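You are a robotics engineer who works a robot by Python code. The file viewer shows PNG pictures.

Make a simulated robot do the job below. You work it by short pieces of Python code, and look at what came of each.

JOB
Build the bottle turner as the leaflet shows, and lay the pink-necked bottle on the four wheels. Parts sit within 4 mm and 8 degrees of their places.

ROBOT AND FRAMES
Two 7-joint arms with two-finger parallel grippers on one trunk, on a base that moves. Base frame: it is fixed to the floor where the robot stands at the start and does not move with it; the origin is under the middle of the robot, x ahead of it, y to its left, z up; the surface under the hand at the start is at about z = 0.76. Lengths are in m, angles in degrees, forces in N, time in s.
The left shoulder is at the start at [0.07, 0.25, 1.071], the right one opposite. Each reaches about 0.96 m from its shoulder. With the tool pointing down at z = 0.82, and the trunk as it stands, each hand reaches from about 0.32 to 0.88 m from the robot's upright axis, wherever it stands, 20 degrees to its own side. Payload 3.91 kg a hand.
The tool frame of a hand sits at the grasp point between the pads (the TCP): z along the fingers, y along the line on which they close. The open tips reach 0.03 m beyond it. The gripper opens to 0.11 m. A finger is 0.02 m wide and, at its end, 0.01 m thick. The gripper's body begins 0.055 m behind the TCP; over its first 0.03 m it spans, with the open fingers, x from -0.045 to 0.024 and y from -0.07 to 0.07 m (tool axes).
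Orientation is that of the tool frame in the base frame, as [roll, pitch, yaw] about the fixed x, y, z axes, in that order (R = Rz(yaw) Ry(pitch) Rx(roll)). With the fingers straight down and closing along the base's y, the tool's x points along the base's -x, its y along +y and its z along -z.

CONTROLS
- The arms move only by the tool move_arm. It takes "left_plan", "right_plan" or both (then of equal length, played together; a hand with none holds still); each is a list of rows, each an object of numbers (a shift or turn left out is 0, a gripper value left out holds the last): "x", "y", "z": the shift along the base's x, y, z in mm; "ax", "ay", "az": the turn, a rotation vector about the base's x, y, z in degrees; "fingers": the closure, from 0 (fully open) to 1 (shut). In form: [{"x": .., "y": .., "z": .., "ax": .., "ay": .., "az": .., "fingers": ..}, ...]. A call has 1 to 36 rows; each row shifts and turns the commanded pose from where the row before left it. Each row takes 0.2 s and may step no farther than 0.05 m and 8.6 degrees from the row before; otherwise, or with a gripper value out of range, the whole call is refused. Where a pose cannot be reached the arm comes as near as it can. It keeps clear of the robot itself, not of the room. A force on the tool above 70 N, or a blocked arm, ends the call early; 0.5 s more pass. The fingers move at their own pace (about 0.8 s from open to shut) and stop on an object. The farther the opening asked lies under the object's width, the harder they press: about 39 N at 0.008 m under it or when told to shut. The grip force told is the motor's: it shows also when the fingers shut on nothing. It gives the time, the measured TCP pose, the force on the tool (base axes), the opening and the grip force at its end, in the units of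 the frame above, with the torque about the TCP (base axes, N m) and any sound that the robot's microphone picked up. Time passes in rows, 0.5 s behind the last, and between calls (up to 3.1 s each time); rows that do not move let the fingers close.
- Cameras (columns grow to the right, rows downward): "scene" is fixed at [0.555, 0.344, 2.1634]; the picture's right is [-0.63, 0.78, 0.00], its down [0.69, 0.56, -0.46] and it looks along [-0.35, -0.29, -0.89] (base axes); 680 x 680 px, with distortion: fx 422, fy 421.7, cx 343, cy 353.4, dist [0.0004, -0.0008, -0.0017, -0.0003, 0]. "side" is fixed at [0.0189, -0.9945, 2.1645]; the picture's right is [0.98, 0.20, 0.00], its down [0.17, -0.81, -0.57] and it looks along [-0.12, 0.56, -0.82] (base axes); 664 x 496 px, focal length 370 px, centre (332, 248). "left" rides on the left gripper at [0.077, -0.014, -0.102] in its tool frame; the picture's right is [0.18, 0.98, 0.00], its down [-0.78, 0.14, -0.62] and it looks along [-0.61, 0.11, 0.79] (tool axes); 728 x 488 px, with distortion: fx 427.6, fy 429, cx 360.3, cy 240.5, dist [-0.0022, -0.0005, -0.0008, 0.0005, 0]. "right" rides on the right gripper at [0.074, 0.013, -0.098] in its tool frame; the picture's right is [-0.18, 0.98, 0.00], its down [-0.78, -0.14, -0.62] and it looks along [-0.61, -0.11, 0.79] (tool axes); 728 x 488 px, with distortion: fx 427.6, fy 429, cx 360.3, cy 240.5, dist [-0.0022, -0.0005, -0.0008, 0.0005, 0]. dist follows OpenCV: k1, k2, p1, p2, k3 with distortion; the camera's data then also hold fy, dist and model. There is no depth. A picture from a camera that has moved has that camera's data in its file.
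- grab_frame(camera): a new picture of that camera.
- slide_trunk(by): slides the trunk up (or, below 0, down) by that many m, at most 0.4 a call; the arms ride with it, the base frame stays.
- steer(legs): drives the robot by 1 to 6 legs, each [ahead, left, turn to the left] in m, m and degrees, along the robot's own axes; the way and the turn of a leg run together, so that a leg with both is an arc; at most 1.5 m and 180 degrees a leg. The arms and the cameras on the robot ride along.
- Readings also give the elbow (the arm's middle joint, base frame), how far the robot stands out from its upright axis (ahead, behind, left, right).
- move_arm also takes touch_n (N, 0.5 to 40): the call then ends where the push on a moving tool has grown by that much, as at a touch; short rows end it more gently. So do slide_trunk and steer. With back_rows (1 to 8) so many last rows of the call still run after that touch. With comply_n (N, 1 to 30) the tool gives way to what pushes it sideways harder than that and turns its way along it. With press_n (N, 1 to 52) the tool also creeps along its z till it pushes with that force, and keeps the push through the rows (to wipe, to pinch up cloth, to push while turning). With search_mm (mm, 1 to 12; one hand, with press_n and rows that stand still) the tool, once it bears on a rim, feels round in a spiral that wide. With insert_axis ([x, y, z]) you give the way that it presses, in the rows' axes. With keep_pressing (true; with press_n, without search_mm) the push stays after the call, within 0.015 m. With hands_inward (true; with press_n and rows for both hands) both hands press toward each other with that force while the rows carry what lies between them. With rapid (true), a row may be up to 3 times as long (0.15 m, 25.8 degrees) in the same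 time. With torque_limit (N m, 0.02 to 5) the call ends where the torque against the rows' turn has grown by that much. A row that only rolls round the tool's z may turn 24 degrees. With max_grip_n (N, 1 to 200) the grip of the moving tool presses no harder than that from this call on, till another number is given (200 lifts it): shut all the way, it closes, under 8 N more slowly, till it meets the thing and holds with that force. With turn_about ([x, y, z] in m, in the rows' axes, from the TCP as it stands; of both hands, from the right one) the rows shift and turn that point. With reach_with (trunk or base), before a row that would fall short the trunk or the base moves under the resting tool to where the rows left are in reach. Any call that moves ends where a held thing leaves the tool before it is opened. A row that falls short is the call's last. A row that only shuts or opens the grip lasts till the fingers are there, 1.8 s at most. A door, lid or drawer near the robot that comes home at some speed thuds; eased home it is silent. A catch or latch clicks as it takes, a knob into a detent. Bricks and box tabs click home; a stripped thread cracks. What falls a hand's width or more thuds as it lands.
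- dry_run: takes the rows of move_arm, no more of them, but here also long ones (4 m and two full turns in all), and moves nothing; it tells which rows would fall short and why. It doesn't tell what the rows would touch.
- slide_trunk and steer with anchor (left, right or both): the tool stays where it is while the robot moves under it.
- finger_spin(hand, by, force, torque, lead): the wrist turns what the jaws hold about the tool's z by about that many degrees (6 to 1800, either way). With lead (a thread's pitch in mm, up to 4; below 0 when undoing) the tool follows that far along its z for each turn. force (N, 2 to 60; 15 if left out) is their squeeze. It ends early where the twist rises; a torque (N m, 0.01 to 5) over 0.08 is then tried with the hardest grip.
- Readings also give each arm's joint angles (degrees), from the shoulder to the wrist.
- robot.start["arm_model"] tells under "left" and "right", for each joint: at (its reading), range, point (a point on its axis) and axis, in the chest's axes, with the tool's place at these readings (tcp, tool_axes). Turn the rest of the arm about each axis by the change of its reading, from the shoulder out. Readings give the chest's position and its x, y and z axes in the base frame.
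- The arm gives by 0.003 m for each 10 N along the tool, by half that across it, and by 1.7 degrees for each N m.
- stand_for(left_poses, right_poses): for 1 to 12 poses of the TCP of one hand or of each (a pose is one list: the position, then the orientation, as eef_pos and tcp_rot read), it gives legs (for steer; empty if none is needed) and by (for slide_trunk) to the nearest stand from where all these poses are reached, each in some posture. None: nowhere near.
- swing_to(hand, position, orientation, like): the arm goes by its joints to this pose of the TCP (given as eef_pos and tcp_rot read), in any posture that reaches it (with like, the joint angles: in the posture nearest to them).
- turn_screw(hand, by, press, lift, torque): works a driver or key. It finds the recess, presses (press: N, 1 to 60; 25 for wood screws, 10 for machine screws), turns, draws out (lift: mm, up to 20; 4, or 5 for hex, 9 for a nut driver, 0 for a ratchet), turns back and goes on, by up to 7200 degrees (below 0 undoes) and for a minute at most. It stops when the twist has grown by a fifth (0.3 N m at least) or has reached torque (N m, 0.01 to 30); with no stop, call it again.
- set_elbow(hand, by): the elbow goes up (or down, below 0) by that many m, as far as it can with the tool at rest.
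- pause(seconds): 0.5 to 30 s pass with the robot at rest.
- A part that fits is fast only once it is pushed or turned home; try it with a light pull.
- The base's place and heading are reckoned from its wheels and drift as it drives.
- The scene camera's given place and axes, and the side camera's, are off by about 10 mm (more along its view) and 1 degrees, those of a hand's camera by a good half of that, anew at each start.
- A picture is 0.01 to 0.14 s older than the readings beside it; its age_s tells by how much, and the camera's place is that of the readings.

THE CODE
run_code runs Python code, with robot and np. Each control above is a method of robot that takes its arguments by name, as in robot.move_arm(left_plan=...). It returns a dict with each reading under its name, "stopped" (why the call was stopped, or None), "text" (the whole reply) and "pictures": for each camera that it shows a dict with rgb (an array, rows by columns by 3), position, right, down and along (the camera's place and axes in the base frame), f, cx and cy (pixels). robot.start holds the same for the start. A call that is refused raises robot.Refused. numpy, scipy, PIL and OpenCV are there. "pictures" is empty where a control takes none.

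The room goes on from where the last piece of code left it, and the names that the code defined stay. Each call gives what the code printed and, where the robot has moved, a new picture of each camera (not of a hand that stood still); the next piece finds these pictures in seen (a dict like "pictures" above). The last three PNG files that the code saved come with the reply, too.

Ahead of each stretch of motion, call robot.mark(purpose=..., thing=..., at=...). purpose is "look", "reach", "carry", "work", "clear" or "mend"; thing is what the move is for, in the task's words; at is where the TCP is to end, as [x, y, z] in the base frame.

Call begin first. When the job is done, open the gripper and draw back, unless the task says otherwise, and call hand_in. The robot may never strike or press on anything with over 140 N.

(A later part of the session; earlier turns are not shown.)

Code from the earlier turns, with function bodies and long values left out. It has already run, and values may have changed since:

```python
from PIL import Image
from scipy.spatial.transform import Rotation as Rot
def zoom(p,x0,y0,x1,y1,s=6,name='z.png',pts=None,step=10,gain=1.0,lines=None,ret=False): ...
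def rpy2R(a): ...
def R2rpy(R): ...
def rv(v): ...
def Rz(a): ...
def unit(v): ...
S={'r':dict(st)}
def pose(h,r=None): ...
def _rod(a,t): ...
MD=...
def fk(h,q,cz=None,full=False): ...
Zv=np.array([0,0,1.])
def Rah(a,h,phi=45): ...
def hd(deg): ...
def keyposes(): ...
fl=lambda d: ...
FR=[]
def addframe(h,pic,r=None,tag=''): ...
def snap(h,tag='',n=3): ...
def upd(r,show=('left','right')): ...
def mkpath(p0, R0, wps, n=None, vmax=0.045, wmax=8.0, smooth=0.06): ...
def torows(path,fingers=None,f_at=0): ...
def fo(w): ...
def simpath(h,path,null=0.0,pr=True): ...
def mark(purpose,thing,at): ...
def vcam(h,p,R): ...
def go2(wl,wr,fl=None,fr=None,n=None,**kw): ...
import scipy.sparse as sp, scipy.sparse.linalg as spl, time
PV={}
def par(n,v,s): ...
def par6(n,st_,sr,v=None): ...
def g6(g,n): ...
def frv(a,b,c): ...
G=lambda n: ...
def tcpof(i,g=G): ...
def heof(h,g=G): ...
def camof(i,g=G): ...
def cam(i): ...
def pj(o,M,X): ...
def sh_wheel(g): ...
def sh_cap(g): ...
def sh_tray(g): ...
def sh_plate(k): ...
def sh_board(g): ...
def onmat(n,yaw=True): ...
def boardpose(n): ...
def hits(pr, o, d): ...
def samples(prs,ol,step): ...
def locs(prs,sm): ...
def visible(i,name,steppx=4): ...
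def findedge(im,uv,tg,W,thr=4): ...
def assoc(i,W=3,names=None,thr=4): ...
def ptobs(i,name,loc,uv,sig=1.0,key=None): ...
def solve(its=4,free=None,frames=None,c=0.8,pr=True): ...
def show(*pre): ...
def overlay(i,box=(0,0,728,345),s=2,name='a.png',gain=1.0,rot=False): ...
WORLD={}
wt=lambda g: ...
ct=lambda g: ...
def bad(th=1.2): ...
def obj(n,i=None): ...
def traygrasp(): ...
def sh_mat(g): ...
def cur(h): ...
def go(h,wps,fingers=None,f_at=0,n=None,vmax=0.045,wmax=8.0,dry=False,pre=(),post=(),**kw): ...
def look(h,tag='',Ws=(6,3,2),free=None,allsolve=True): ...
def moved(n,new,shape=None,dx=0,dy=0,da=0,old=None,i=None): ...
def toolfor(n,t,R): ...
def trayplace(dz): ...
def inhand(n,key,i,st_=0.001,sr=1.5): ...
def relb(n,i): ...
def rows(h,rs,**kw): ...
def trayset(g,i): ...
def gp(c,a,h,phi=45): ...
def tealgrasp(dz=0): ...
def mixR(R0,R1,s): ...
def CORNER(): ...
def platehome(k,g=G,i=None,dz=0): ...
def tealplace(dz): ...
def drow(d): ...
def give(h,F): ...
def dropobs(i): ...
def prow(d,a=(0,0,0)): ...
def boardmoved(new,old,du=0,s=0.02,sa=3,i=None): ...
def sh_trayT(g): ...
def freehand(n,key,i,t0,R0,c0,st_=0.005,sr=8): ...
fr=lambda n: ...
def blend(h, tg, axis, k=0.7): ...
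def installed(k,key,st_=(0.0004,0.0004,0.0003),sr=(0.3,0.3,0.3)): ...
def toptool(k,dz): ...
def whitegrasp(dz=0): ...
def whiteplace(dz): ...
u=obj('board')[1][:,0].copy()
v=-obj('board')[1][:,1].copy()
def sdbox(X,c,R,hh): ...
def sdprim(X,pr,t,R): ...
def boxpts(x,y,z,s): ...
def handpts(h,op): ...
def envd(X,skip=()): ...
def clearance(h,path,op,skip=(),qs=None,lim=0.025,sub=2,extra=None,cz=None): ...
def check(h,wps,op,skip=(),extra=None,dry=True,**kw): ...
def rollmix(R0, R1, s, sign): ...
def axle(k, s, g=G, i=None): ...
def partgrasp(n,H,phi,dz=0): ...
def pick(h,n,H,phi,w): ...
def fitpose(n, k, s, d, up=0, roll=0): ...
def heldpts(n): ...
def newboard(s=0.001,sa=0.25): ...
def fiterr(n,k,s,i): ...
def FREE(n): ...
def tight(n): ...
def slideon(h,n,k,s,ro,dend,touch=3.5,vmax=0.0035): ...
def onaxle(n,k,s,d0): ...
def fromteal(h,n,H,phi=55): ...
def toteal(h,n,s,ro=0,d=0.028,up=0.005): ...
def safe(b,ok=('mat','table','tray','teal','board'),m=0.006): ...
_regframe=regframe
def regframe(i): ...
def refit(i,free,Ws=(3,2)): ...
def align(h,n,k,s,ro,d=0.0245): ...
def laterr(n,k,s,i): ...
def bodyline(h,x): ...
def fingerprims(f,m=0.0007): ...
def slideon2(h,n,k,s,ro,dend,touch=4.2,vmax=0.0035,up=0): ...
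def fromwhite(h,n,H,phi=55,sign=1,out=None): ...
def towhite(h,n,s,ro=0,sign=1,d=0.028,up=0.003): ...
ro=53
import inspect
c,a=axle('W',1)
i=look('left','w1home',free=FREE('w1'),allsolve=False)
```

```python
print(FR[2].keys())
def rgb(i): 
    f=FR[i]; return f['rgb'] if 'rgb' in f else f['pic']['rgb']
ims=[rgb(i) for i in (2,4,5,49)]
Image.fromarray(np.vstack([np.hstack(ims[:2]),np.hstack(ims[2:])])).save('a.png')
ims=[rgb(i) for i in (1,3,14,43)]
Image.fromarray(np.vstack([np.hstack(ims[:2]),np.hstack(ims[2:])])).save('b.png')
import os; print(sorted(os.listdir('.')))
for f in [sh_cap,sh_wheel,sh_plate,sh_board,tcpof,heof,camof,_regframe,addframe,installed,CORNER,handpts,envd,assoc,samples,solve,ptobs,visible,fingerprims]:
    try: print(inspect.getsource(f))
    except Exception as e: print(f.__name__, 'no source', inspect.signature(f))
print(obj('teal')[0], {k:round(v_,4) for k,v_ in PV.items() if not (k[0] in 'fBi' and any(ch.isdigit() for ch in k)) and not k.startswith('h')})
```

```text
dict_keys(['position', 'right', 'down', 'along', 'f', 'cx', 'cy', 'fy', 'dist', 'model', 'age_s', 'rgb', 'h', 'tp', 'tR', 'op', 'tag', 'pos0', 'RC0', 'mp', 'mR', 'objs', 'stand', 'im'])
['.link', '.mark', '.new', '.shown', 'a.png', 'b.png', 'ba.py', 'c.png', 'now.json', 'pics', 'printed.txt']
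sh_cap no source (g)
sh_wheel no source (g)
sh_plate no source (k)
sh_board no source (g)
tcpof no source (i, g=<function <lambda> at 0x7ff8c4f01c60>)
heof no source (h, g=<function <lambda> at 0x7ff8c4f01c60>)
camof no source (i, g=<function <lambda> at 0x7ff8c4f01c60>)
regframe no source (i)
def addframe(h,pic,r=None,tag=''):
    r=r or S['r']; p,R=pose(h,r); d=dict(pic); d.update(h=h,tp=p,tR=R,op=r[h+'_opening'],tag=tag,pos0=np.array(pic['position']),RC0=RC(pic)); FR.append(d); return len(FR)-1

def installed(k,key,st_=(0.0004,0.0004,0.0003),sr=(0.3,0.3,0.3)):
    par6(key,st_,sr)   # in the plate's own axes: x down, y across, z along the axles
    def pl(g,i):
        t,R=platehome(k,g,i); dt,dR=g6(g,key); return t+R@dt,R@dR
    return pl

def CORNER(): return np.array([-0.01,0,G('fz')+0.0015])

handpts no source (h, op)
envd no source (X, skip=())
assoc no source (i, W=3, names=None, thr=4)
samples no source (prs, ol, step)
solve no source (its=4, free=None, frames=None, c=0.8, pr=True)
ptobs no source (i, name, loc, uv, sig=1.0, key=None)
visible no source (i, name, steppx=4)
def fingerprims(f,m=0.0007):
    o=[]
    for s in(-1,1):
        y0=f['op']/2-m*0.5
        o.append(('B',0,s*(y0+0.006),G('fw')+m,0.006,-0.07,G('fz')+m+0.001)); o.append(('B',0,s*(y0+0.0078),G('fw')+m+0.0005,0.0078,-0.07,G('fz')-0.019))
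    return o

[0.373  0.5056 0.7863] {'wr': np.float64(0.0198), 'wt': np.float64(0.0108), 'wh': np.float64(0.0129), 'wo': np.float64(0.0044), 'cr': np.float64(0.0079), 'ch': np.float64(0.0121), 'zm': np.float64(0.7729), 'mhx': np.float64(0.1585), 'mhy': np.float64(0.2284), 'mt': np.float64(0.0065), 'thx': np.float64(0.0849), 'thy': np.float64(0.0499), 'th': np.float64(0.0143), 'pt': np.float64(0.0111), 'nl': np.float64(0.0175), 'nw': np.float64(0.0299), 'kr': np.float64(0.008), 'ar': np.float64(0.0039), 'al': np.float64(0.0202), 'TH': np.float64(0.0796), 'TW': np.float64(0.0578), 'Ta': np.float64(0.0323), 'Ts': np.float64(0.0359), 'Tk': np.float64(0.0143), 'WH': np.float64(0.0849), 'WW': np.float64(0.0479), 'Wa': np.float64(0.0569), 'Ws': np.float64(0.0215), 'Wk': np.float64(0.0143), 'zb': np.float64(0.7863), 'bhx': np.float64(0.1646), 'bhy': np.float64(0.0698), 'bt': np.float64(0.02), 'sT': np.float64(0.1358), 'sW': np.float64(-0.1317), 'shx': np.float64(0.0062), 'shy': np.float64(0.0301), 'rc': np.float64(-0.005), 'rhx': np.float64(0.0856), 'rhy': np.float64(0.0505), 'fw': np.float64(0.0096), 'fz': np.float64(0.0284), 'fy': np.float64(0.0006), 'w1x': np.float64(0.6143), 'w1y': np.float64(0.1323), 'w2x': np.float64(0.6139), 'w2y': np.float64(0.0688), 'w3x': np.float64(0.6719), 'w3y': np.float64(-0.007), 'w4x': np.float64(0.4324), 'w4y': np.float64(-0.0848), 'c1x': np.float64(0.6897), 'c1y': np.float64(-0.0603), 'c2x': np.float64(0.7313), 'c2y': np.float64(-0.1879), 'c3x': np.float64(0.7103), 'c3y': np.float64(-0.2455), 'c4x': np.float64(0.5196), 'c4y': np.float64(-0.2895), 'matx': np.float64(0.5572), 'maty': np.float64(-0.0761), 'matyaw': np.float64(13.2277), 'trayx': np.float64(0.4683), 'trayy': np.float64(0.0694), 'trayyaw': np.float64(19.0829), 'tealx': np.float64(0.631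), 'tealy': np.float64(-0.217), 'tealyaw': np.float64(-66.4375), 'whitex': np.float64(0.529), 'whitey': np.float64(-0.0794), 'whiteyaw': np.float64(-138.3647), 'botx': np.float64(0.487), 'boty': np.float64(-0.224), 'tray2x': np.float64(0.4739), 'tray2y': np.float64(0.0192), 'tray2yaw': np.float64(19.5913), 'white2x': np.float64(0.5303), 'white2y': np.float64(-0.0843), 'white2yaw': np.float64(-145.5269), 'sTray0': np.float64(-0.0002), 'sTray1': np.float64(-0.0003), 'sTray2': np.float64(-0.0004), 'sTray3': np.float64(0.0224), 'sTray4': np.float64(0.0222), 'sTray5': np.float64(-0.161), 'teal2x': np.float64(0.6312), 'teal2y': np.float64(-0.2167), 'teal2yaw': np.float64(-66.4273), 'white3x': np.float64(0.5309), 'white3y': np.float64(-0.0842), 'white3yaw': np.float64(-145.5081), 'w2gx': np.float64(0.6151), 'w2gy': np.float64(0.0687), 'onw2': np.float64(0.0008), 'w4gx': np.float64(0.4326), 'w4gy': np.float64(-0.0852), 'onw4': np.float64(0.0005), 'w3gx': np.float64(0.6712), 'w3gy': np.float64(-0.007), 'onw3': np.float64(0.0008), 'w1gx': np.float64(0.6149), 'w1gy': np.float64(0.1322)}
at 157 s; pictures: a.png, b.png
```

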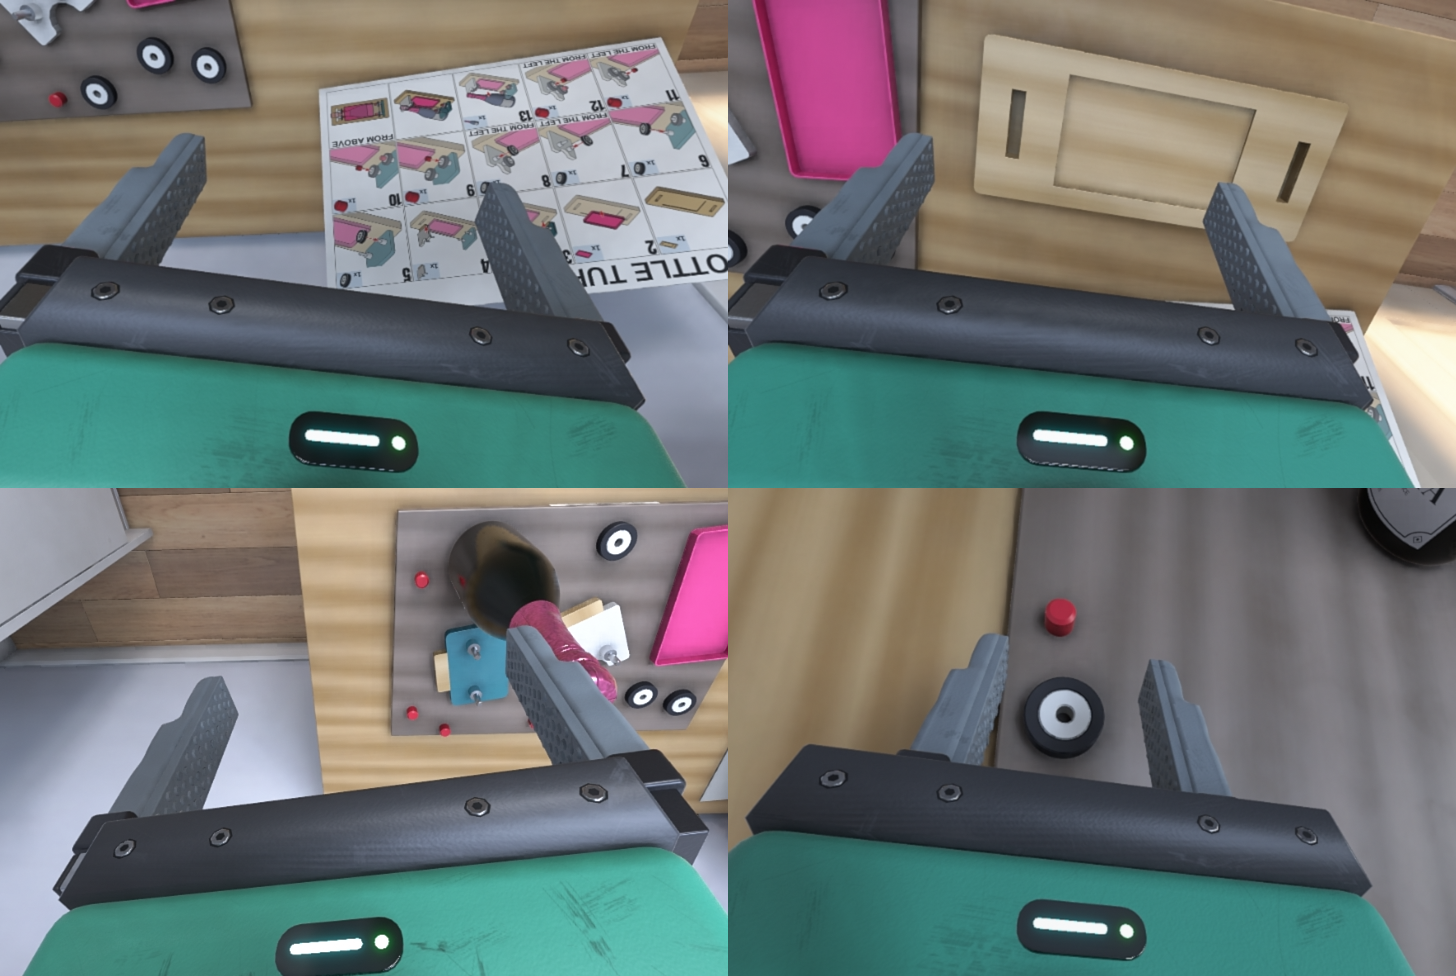

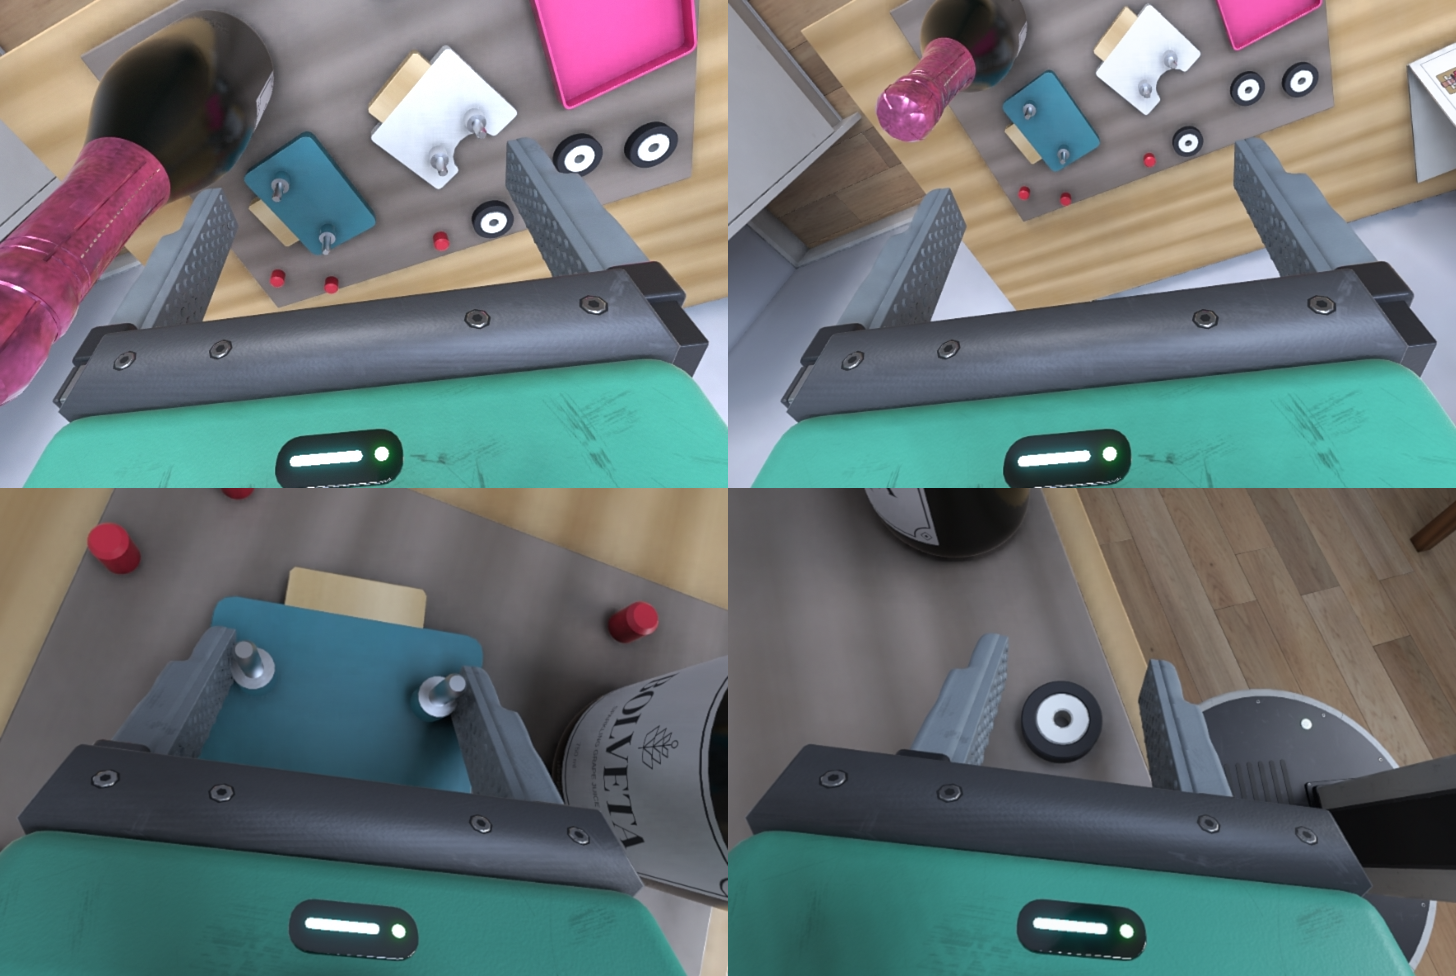

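```python
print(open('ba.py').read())
a_=zoom(FR[2],320,30,700,230,s=4,name=None,ret=True,step=1000); Image.fromarray(a_[::-1,::-1]).save('a.png')
zoom(FR[49],300,90,370,160,s=10,name='b.png',gain=1.3)
print(handpts('left',0.02).keys())
for k,(X,m) in handpts('right',0.02).items(): print(k,X.min(0),X.max(0),m)
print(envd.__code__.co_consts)
```

```text
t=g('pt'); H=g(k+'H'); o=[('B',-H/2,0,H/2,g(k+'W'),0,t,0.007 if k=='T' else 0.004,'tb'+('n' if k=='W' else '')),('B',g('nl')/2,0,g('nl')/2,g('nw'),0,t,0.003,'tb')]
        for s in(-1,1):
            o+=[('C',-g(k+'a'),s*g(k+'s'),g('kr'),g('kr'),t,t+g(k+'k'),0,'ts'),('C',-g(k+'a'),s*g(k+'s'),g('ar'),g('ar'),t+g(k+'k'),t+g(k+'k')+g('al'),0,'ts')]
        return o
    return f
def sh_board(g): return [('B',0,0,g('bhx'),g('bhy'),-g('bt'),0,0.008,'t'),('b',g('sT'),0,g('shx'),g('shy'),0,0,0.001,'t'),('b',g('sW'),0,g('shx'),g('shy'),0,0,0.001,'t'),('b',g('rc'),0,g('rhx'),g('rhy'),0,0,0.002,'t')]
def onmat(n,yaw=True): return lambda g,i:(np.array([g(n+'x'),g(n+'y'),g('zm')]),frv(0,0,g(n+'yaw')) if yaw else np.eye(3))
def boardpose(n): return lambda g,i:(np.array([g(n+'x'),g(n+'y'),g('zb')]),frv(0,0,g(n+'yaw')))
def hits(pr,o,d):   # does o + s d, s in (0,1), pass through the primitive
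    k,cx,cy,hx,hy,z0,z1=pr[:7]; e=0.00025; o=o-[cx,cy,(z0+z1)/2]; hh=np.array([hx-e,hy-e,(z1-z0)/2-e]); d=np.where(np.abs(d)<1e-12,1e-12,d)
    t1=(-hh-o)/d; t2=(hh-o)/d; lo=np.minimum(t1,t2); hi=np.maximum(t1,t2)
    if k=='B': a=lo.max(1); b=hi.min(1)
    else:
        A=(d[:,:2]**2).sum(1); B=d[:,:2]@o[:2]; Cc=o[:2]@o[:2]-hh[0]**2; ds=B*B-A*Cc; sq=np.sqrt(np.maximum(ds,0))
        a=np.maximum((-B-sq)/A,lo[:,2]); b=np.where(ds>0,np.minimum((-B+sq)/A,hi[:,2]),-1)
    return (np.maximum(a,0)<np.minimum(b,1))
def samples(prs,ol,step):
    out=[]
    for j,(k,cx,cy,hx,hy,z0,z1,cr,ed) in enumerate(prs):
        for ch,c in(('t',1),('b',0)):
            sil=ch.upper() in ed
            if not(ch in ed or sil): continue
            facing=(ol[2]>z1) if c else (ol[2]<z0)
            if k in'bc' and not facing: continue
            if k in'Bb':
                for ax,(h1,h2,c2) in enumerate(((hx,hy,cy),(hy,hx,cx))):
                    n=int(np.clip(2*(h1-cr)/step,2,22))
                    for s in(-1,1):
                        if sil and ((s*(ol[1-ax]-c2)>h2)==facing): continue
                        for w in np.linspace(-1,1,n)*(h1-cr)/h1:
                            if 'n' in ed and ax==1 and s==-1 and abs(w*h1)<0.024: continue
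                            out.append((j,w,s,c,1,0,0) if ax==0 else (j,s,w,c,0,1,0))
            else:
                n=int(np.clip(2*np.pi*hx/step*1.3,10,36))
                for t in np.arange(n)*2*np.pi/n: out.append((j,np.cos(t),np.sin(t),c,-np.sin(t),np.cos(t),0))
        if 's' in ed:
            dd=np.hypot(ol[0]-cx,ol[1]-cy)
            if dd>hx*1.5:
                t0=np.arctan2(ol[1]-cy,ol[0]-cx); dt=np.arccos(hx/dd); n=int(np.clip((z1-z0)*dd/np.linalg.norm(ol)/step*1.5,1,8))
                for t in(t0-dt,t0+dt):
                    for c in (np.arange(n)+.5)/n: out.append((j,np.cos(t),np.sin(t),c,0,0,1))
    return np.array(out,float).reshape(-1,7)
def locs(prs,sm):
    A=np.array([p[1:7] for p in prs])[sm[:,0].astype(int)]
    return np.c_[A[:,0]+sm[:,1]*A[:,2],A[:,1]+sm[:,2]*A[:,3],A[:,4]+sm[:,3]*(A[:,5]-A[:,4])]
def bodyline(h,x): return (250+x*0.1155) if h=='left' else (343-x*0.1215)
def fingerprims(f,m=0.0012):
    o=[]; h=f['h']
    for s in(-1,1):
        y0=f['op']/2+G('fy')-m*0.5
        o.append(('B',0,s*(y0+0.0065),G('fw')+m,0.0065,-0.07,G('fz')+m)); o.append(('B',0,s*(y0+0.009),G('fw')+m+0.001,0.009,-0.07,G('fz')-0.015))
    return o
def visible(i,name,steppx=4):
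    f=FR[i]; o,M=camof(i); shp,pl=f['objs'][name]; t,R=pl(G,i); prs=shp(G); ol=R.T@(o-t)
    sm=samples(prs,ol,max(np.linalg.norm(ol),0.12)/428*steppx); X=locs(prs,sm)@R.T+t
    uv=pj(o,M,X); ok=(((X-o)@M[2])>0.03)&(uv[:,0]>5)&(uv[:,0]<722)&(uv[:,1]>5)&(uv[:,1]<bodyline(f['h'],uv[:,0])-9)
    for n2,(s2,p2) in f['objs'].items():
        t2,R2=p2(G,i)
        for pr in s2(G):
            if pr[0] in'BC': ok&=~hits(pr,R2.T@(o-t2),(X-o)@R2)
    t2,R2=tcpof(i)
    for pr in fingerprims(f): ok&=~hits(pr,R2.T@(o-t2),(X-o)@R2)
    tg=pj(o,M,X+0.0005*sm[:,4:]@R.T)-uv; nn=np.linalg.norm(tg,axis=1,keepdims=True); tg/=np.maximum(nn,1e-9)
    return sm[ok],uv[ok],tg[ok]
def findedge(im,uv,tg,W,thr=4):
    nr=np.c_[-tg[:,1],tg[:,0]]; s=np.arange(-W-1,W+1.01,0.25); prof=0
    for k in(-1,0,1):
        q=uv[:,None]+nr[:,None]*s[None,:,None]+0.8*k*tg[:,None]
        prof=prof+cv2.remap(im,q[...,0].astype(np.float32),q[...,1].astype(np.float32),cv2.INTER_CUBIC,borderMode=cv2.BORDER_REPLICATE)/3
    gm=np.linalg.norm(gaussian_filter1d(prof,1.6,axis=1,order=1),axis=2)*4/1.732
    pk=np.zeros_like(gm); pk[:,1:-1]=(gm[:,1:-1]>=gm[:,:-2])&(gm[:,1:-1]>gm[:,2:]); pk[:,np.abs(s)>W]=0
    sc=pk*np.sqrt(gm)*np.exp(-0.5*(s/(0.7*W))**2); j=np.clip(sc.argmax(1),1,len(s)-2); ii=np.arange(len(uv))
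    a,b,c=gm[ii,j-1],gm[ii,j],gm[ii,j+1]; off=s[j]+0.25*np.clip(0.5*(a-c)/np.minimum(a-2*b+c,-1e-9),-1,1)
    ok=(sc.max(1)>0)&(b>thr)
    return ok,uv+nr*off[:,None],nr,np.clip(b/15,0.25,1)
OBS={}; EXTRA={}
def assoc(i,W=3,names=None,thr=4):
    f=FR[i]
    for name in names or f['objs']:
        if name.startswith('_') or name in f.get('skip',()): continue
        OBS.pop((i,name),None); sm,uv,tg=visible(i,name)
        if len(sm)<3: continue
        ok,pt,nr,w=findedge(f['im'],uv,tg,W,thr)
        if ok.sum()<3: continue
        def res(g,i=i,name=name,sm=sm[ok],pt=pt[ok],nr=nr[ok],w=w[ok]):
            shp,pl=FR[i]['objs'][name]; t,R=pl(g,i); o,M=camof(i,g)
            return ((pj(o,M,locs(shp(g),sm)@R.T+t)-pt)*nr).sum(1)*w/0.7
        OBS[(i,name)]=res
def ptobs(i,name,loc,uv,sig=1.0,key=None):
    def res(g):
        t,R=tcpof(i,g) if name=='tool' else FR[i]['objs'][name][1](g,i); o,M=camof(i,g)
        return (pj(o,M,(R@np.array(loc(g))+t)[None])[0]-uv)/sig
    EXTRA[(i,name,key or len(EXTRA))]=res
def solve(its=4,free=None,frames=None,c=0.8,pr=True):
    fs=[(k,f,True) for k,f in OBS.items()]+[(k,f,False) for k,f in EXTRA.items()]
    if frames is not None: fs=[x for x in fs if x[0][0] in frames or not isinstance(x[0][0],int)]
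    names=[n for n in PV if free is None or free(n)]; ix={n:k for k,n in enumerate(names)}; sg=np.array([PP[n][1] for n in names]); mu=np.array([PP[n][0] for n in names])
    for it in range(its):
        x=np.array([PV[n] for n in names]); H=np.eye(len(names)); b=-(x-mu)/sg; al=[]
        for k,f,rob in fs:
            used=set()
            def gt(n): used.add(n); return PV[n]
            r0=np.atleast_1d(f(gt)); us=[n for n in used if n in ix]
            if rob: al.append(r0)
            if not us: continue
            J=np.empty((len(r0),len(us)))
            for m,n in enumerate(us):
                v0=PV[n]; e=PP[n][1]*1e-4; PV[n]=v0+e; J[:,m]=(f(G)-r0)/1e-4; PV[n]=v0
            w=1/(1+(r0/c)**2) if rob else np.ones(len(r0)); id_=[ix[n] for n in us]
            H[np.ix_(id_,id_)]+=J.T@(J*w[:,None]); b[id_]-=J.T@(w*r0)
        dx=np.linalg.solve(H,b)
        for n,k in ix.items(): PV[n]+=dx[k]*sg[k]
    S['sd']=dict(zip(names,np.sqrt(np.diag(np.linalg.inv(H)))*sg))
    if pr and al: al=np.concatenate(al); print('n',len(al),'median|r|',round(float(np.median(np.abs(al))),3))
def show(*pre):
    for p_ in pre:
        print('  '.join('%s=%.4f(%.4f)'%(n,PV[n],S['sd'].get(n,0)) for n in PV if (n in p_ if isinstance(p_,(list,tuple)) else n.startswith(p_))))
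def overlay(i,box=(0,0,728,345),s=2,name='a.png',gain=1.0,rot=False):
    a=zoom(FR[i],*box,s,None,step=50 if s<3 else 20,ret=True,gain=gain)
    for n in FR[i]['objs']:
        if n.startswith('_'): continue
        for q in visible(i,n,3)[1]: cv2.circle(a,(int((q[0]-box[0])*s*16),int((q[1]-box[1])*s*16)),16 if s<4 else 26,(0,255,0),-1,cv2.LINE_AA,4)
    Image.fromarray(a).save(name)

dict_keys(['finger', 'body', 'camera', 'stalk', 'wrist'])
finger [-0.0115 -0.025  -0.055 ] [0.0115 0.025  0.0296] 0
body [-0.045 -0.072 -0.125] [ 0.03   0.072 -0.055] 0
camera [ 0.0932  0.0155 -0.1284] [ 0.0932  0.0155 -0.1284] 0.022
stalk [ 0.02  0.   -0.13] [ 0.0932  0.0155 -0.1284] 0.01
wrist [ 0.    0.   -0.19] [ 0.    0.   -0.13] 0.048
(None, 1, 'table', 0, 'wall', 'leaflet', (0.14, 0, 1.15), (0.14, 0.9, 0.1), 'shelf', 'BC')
at 157 s; pictures: a.png, b.png
```

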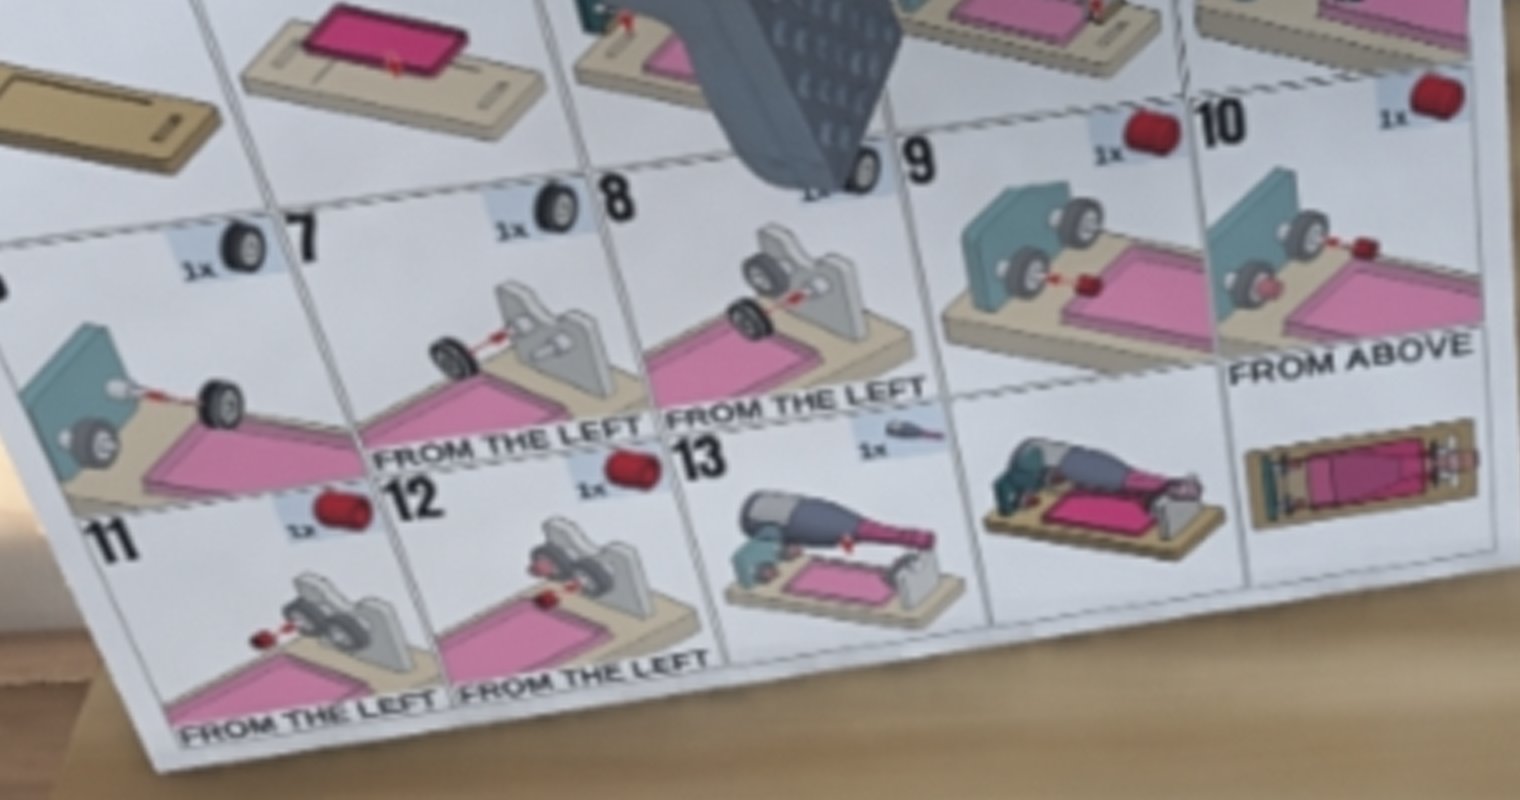

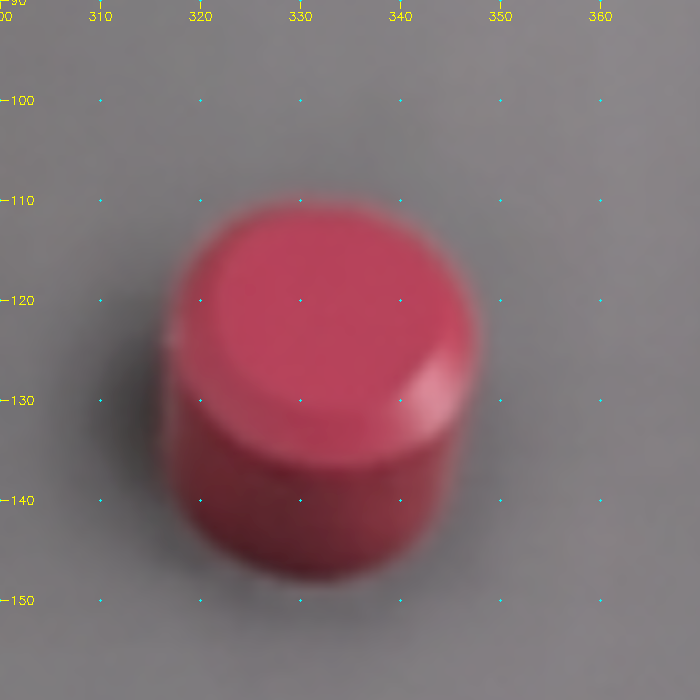

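```python
def zero(h):
    m=MD[h]; R=np.eye(3); t=np.zeros(3); pts=[];axs=[]
    for i in range(7):
        pts.append(R@m['pt'][i]+t); axs.append(R@m['ax'][i])
        Ri=_rod(m['ax'][i],np.radians(0-m['at'][i])); t=t+R@(m['pt'][i]-Ri@m['pt'][i]); R=R@Ri
    return np.array(pts),np.array(axs),R@m['tcp']+t,R@m['Rt']
for h in('left','right'):
    for x in zero(h): print(np.round(x,4))
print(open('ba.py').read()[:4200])
```

```text
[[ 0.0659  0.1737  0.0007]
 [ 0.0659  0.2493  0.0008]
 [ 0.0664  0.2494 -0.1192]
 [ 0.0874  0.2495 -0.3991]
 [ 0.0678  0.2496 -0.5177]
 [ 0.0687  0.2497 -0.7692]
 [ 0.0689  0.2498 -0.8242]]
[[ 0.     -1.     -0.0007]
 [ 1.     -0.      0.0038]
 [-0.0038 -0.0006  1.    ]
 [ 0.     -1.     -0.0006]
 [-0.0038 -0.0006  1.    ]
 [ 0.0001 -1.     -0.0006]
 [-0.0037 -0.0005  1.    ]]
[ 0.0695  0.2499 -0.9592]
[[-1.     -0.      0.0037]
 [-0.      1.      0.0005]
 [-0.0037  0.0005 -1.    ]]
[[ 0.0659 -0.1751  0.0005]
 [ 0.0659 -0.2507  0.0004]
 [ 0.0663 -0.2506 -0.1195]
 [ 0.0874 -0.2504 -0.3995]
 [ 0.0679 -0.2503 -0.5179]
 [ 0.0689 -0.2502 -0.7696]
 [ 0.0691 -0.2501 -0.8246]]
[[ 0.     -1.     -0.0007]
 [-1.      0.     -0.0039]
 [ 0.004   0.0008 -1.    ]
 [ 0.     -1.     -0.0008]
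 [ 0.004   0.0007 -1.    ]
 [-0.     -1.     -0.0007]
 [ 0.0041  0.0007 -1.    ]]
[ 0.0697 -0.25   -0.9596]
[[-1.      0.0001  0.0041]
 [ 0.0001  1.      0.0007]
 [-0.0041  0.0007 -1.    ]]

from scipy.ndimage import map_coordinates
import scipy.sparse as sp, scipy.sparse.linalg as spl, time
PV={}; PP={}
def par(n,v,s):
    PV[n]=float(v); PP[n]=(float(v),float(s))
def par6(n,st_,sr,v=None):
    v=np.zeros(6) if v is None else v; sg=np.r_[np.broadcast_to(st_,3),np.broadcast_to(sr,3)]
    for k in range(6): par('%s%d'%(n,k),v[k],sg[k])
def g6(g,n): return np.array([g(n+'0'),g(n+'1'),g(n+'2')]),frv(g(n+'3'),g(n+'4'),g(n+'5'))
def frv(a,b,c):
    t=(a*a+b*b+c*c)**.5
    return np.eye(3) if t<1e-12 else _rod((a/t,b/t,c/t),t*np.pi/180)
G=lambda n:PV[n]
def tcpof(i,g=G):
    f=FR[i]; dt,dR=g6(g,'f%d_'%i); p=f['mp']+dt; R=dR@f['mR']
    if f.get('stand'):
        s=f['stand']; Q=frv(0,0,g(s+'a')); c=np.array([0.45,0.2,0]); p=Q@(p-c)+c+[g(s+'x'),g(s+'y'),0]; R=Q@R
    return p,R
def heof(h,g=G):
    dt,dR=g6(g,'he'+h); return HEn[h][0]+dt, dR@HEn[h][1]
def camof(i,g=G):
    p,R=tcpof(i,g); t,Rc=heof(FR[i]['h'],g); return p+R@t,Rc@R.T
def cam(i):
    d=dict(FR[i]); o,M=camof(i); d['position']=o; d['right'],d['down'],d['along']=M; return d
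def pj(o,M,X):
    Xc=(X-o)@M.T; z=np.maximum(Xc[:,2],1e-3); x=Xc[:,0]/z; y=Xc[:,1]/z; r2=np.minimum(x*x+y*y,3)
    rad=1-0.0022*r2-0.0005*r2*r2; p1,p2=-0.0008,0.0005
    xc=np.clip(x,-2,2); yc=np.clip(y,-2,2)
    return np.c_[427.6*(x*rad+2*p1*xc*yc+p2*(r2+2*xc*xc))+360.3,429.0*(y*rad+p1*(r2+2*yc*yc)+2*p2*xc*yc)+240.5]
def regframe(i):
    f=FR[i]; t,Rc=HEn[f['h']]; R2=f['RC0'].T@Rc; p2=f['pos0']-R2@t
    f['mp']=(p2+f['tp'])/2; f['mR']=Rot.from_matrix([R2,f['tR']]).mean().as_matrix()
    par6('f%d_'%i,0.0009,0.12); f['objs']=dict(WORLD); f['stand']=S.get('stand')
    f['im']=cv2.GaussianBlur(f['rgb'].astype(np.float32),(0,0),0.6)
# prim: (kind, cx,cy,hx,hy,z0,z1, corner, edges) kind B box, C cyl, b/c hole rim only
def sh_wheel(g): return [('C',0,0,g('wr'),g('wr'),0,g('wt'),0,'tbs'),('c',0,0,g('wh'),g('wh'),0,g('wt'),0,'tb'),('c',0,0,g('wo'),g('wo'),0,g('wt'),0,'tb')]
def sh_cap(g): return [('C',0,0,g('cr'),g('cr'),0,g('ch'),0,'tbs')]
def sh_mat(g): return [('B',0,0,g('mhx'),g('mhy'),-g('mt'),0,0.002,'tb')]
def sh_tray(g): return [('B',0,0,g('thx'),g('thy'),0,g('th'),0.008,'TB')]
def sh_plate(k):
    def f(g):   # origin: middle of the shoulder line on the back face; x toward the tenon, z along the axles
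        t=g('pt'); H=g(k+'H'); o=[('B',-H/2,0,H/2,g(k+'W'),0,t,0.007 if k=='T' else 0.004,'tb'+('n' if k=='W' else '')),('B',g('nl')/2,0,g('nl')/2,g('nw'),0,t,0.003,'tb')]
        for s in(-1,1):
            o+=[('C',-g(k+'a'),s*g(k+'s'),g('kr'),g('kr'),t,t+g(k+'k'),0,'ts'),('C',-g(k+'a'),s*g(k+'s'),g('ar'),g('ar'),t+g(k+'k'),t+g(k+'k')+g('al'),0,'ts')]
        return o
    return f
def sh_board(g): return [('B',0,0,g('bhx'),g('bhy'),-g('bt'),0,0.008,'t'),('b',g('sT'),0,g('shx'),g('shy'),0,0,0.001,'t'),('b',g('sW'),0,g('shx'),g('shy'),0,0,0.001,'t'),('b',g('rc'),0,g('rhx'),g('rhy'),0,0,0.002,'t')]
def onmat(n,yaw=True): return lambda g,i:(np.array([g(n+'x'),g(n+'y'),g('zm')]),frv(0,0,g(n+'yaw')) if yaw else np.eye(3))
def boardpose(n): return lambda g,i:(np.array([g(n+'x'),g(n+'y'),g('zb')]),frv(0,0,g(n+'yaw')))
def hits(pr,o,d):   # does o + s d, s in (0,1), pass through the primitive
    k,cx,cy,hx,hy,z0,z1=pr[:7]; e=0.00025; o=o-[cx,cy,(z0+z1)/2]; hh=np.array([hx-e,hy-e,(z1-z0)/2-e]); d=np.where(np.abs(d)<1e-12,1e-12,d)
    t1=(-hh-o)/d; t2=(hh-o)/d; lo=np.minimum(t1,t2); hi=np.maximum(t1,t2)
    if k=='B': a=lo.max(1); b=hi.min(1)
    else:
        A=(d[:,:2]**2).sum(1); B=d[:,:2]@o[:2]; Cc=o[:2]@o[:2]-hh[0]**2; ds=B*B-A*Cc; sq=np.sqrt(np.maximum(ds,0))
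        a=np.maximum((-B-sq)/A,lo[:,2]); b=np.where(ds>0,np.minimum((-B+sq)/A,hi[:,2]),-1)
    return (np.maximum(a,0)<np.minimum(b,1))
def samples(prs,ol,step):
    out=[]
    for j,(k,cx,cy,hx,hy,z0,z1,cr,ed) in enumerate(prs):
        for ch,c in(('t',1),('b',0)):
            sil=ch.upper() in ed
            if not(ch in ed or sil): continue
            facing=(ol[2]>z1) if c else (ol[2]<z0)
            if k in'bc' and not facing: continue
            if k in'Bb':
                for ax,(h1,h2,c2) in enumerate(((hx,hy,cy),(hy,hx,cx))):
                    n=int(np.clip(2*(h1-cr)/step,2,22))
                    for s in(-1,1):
at 157 s; pictures: none, as the robot has not moved
```

```python
Ry_=lambda d:Rot.from_euler('y',d,degrees=True).as_matrix()
_q4=np.linspace(6,150,289); _w=np.array([np.array([0.02,0,-0.4])+Ry_(-x)@[-0.02,0,-0.37] for x in _q4]); _d=np.linalg.norm(_w,axis=1)
RG=MD['left']['rng']; PSI=np.radians(np.arange(0,360,4))
def aik(h,p,R,base=(0,0,0,1.251)):
    sg=1 if h=='left' else -1; B=Rz(base[2]); o=np.array([base[0],base[1],base[3]])+B@[0.068,0.25*sg,0]
    w=B.T@(p-0.19*R[:,2]-o); d=np.linalg.norm(w)
    if d>_d[0]-0.004 or d<_d[-1]: return None
    q4=np.interp(-d,-_d,_q4); w0=np.array([0.02,0,-0.4])+Ry_(-q4)@[-0.02,0,-0.37]; n=w/d; n0=unit(w0)
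    ax=np.cross(n0,n); R0=rv(unit(ax)*np.degrees(np.arctan2(np.linalg.norm(ax),n0@n)))
    M=Rot.from_rotvec(PSI[:,None]*n).as_matrix()@R0
    q2=np.degrees(np.arcsin(np.clip(-M[:,1,2],-1,1))); q1=np.degrees(np.arctan2(M[:,0,2],M[:,2,2])); q3=np.degrees(np.arctan2(M[:,1,0],M[:,1,1]))
    W=np.transpose(M@Ry_(-q4),(0,2,1))@(B.T@R@np.diag([-1,1,-1.]))
    q6=np.degrees(np.arccos(np.clip(W[:,2,2],-1,1))); q5=np.degrees(np.arctan2(W[:,1,2],W[:,0,2])); q7=np.degrees(np.arctan2(W[:,2,1],-W[:,2,0]))
    el=(M@np.array([0.02,0,-0.4]))@B.T+o; wr=lambda x:(x+180)%360-180; Q=[]
    for A in((q1,q2,q3),(q1+180,180-q2,q3+180)):
        for C in((q5,q6,q7),(q5+180,-q6,q7+180)):
            Q.append(wr(np.c_[-A[0],sg*A[1],sg*A[2],np.full(len(PSI),q4),sg*C[0],-C[1],sg*C[2]]))
    Q=np.vstack(Q); el=np.tile(el,(4,1)); m=np.minimum(Q-RG[:,0],RG[:,1]-Q).min(1)
    eb=(el-o)@B; m=np.where((eb[:,1]*sg<-0.02)&(eb[:,0]<0.2)|(el[:,2]<0.93),-99,m)
    return Q,m,el
def best(h,p,R,base):
    s=aik(h,p,R,base)
    if s is None: return -99,None,None
    k=s[1].argmax(); return s[1][k],s[0][k],s[2][k]
print(best('left',*pose('left'),(0,0,0,1.251)), best('right',*pose('right'),(0,0,0,1.251)))
def capfit(k,s,ro,phi=55,d=0.012):
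    c,a=axle(k,s); hh=rv(a*ro)@-Zv
    return gp(c-a*(d+0.0005)+0.001*hh,a,hh,phi)
t0=time.time()
for cz in(1.25,1.35,1.45):
  for du in(-0.1,0,0.1,0.2,0.3):
    for yaw in(15,30,45,60):
        b=(du*u[0]+0.02*v[0],du*u[1]+0.02*v[1],yaw,cz); o=[]
        for n in('c1','c2','c3','c4'): o.append(max((round(best('right',*partgrasp(n,H,55),b)[0]),H) for H in((80,103,125) if n=='c4' else(60,80,103,125))))
        for k,s in(('T',1),('T',-1),('W',-1),('W',1)): o.append(max((round(best('right',*capfit(k,s,ro),b)[0]),ro) for ro in(-50,-25,0,25,50)))
        if min(x[0] for x in o)>0: print(cz,du,yaw,o)
print(time.time()-t0)
```

```text
(np.float64(14.530179603838405), array([-34.0285,  21.2491,   7.3511, 129.4698,  49.232 , -39.5668, -98.45  ]), array([-0.1237,  0.3974,  0.9317])) (np.float64(23.65421704863911), array([-18.3797, 121.1893,  21.1317, 120.3458, 116.2412, -75.1536,  15.6039]), array([ 0.153 , -0.5885,  1.4476]))
1.25 -0.1 30 [(63, 103), (61, 103), (58, 103), (48, 125), (12, 0), (11, 0), (1, 25), (1, 0)]
1.25 -0.1 45 [(57, 125), (51, 103), (44, 60), (34, 80), (32, 25), (32, 0), (19, 0), (19, 0)]
1.25 -0.1 60 [(40, 80), (51, 80), (51, 80), (37, 103), (52, 25), (53, 25), (24, 0), (26, -25)]
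1.25 0 30 [(65, 103), (68, 80), (59, 80), (38, 125), (27, 25), (28, 0), (15, 0), (15, 0)]
1.25 0 45 [(52, 103), (49, 60), (52, 60), (43, 80), (46, 25), (47, 0), (24, 0), (25, 0)]
1.25 0 60 [(48, 80), (51, 60), (42, 60), (29, 80), (56, 50), (55, 50), (27, -25), (28, -25)]
1.25 0.1 15 [(71, 80), (67, 60), (66, 60), (49, 80), (25, 0), (25, -25), (12, 0), (12, 0)]
1.25 0.1 30 [(62, 80), (59, 80), (54, 80), (30, 125), (42, 25), (42, 0), (23, 0), (24, 0)]
1.25 0.1 45 [(48, 60), (43, 60), (46, 60), (38, 80), (55, 50), (51, 50), (24, 0), (26, -25)]
1.25 0.1 60 [(49, 60), (34, 60), (33, 60), (24, 103), (44, 50), (54, 50), (26, -25), (28, -25)]
1.25 0.2 15 [(68, 60), (49, 60), (44, 60), (47, 80), (40, 0), (39, -25), (23, 0), (23, 0)]
1.25 0.2 30 [(64, 80), (56, 60), (50, 60), (28, 103), (51, 50), (53, 25), (23, 0), (24, 0)]
1.25 0.2 45 [(46, 60), (40, 60), (42, 60), (26, 80), (45, 50), (50, 50), (24, 0), (24, -25)]
1.25 0.2 60 [(42, 60), (32, 60), (28, 60), (16, 80), (36, 50), (46, 50), (27, -25), (26, -25)]
1.35 -0.1 45 [(66, 103), (59, 60), (58, 60), (47, 80), (27, 0), (27, 0), (17, 0), (17, 0)]
1.35 -0.1 60 [(55, 80), (58, 60), (55, 60), (44, 80), (47, 25), (48, 0), (27, 0), (28, 0)]
1.35 0 30 [(70, 80), (65, 60), (56, 80), (38, 125), (24, 0), (24, 0), (14, 0), (14, 0)]
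1.35 0 45 [(58, 103), (48, 60), (49, 60), (44, 80), (42, 25), (43, 0), (26, 0), (27, 0)]
1.35 0 60 [(54, 60), (53, 60), (45, 60), (36, 103), (56, 25), (61, 25), (29, 0), (29, -25)]
1.35 0.1 15 [(68, 60), (48, 60), (46, 60), (54, 80), (24, -25), (23, -25), (12, 0), (12, 0)]
1.35 0.1 30 [(65, 60), (57, 60), (53, 60), (37, 103), (39, 0), (39, 0), (24, 0), (24, 0)]
1.35 0.1 45 [(54, 60), (47, 60), (47, 60), (39, 80), (55, 25), (55, 25), (27, 0), (28, -25)]
1.35 0.1 60 [(55, 60), (44, 60), (37, 60), (29, 80), (58, 50), (54, 50), (31, -25), (32, -25)]
1.35 0.2 30 [(60, 60), (33, 60), (20, 60), (37, 80), (51, 25), (52, 0), (26, 0), (26, -25)]
1.45 -0.1 45 [(70, 60), (55, 60), (56, 60), (48, 80), (19, 0), (18, -25), (6, 25), (8, 25)]
1.45 -0.1 60 [(66, 60), (63, 60), (57, 60), (46, 80), (39, 0), (40, 0), (30, 0), (30, 0)]
1.45 0 30 [(62, 60), (47, 60), (46, 60), (43, 80), (19, 0), (17, -25), (8, 25), (9, 25)]
1.45 0 45 [(60, 60), (51, 60), (48, 60), (45, 80), (36, 0), (36, 0), (26, 0), (26, 0)]
1.45 0 60 [(64, 60), (48, 60), (42, 60), (38, 80), (53, 25), (54, 0), (31, 0), (33, -25)]
0.6686356067657471
at 157 s; pictures: none, as the robot has not moved
```

```python
def listik(h,p,R,b,zs=(1.1,1.2,1.3,1.4)):
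    s=aik(h,p,R,b)
    if s is None: print('   none'); return
    Q,m,el=s
    for sgn in(1,-1):
        for z in zs:
            ok=(np.sign(Q[:,5])==sgn)&(m>-60)&(np.abs(el[:,2]-z)<0.02)&(Q[:,2]<30)
            if ok.any():
                k=np.where(ok)[0][np.abs(el[ok,2]-z).argmin()]; print('   ',np.round(Q[k]),round(m[k]),np.round(el[k],2))
b0=(0,0,0,1.251)
for H in(70,90,110): print('c4 now',H); listik('right',*partgrasp('c4',H,55),b0,(1.1,1.2))
b=(0.05*u[0],0.05*u[1],45,1.35)
for n,H in(('c1',80),('c2',80),('c3',80),('c3',103)): print(n,H); listik('right',*partgrasp(n,H,55),b,(1.2,1.28))
for k,s,ro in(('T',1,0),('T',1,-25),('T',1,25),('T',-1,0),('W',-1,0),('W',1,0)): print(k,s,ro,np.round(capfit(k,s,ro)[1][:,2],2)); listik('right',*capfit(k,s,ro),b,(1.2,1.3,1.38))
def holdpose(dz,lean=0):
    tb,Rb=obj('board'); R=rv(-v*lean)@Rah(-Zv,u,0)
    return tb+Rb@[G('sT'),0,G('TH')+dz]-R@[0,0,G('fz')+0.0015],R
print('hold',holdpose(0,10)); listik('left',*holdpose(0),b,(1.1,1.2,1.3))
print(WORLD['_bottle'][0](G))
```

```text
c4 now 70
    [ 34.  64. -70.  93. -46.  33. -91.] 51 [ 0.18 -0.6   1.1 ]
    [  81.   59. -135.   93.   17.   26. -139.] 12 [ 0.28 -0.59  1.2 ]
    [ 34.  64. -70.  93. 134. -33.  89.] 30 [ 0.18 -0.6   1.1 ]
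    [  81.   59. -135.   93. -163.  -26.   41.] 1 [ 0.28 -0.59  1.2 ]
c4 now 90
    [  43.   59.  -76.   82.  -45.   54. -103.] 61 [ 0.22 -0.58  1.09]
    [  83.   53. -137.   82.    2.   45. -133.] 10 [ 0.32 -0.56  1.2 ]
    [ 43.  59. -76.  82. 135. -54.  77.] 29 [ 0.22 -0.58  1.09]
    [  83.   53. -137.   82. -178.  -45.   47.] -14 [ 0.32 -0.56  1.2 ]
c4 now 110
    [  54.   52.  -86.   72.  -44.   71. -115.] 44 [ 0.28 -0.55  1.1 ]
    [  82.   45. -138.   72.   -7.   62. -136.] 9 [ 0.36 -0.52  1.2 ]
    [ 54.  52. -86.  72. 136. -71.  65.] 28 [ 0.28 -0.55  1.1 ]
    [  82.   45. -138.   72.  173.  -62.   44.] -9 [ 0.36 -0.52  1.2 ]
c1 80
    [ -11.   70.  -37.   72.    1.   35. -132.] 40 [ 0.47 -0.35  1.2 ]
    [  70.   63. -162.   72.   74.   56. -169.] -15 [ 0.58 -0.21  1.27]
    [ -11.   70.  -37.   72. -179.  -35.   48.] -15 [ 0.47 -0.35  1.2 ]
    [  70.   63. -162.   72. -106.  -56.   11.] -15 [ 0.58 -0.21  1.27]
c2 80
    [  -6.   70.  -48.   50.    8.   56. -135.] 37 [ 0.47 -0.34  1.2 ]
    [  -6.   70.  -48.   50. -172.  -56.   45.] -8 [ 0.47 -0.34  1.2 ]
c3 80
    [  48.   60. -174.   46.   88.   85. -158.] -27 [ 0.55 -0.23  1.2 ]
    [  48.   60. -174.   46.  -92.  -85.   22.] -27 [ 0.55 -0.23  1.2 ]
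c3 103
   none
T 1 0 [-0.13  0.56 -0.82]
    [  67.   22. -116.   91. -145.   29. -135.] 19 [0.55 0.07 1.19]
    [  86.    5. -147.   91.  180.   19.  -70.] -16 [0.51 0.18 1.3 ]
    [  95.  -23. -178.   91.  142.   32.    4.] -31 [0.36 0.29 1.36]
    [  67.   22. -116.   91.   35.  -29.   45.] 31 [0.55 0.07 1.19]
    [  86.    5. -147.   91.   -0.  -19.  110.] 0 [0.51 0.18 1.3 ]
    [  95.  -23. -178.   91.  -38.  -32. -176.] -31 [0.36 0.29 1.36]
T 1 -25 [ 0.2   0.64 -0.74]
    [  70.   14. -126.   95. -173.   52. -115.] -9 [0.53 0.12 1.2 ]
    [  86.   -6. -153.   95. -172.   48.  -79.] -8 [0.46 0.23 1.3 ]
    [  70.   14. -126.   95.    7.  -52.   65.] 21 [0.53 0.12 1.2 ]
    [  86.   -6. -153.   95.    8.  -48.  101.] -6 [0.46 0.23 1.3 ]
T 1 25 [-0.47  0.48 -0.74]
    [  68.   22. -116.   80.  -64.   19.  161.] 11 [0.55 0.07 1.2 ]
    [  86.    5. -152.   80.   58.   17.   66.] -5 [0.51 0.18 1.3 ]
    [  68.   22. -116.   80.  116.  -19.  -19.] 31 [0.55 0.07 1.2 ]
    [  86.    5. -152.   80. -122.  -17. -114.] -5 [0.51 0.18 1.3 ]
T -1 0 [-0.13  0.56 -0.82]
    [  67.   24. -112.   83. -126.   24. -157.] 15 [0.56 0.06 1.2 ]
    [  85.   10. -146.   83.  180.    9.  -74.] -16 [0.53 0.16 1.3 ]
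    [  67.   24. -112.   83.   54.  -24.   23.] 35 [0.56 0.06 1.2 ]
    [  85.   10. -146.   83.   -0.   -9.  106.] 1 [0.53 0.16 1.3 ]
W -1 0 [ 0.13 -0.54 -0.83]
    [  68.   17. -109.   79. -102.   95.   10.] 20 [0.54 0.1  1.2 ]
    [  84.    7. -138.   79.  -77.   74.   10.] 9 [0.52 0.18 1.3 ]
    [  96.  -22. -178.   79.  -25.   48.  -14.] -31 [0.37 0.29 1.37]
    [  68.   17. -109.   79.   78.  -95. -170.] 2 [0.54 0.1  1.2 ]
    [  84.    7. -138.   79.  103.  -74. -170.] 2 [0.52 0.18 1.3 ]
    [  96.  -22. -178.   79.  155.  -48.  166.] -31 [0.37 0.29 1.37]
W 1 0 [ 0.13 -0.54 -0.83]
    [  69.   16. -113.   84.  -99.   93.   17.] 22 [0.53 0.11 1.2 ]
    [  86.    4. -140.   84.  -76.   71.   16.] 7 [0.5  0.19 1.31]
    [  97.  -25. -176.   84.  -27.   45.   -8.] -29 [0.35 0.3  1.38]
    [  69.   16. -113.   84.   81.  -93. -163.] 9 [0.53 0.11 1.2 ]
    [  86.    4. -140.   84.  104.  -71. -164.] 7 [0.5  0.19 1.31]
    [  97.  -25. -176.   84.  153.  -45.  172.] -29 [0.35 0.3  1.38]
hold (array([0.3731, 0.5055, 0.8953]), array([[-0.2233,  0.9739,  0.0394],
       [ 0.9591,  0.2268, -0.1691],
       [-0.1736,  0.    , -0.9848]]))
    [  49.   16.  -68.   79. -130.   90.  113.] 25 [0.01 0.55 1.1 ]
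    [  67.   18.  -96.   79. -110.   74.  122.] 41 [0.03 0.6  1.2 ]
    [  84.   13. -122.   79.  -90.   56.  126.] 25 [0.09 0.6  1.29]
    [ 49.  16. -68.  79.  50. -90. -67.] 25 [0.01 0.55 1.1 ]
    [ 67.  18. -96.  79.  70. -74. -58.] 41 [0.03 0.6  1.2 ]
    [  84.   13. -122.   79.   90.  -56.  -54.] 25 [0.09 0.6  1.29]
[('C', 0, 0, 0.05, 0.05, 0, 0.15, 0, ''), ('C', 0, 0, 0.038, 0.038, 0.15, 0.19, 0, ''), ('C', 0, 0, 0.024, 0.024, 0.19, 0.31, 0, '')]
at 157 s; pictures: none, as the robot has not moved
```

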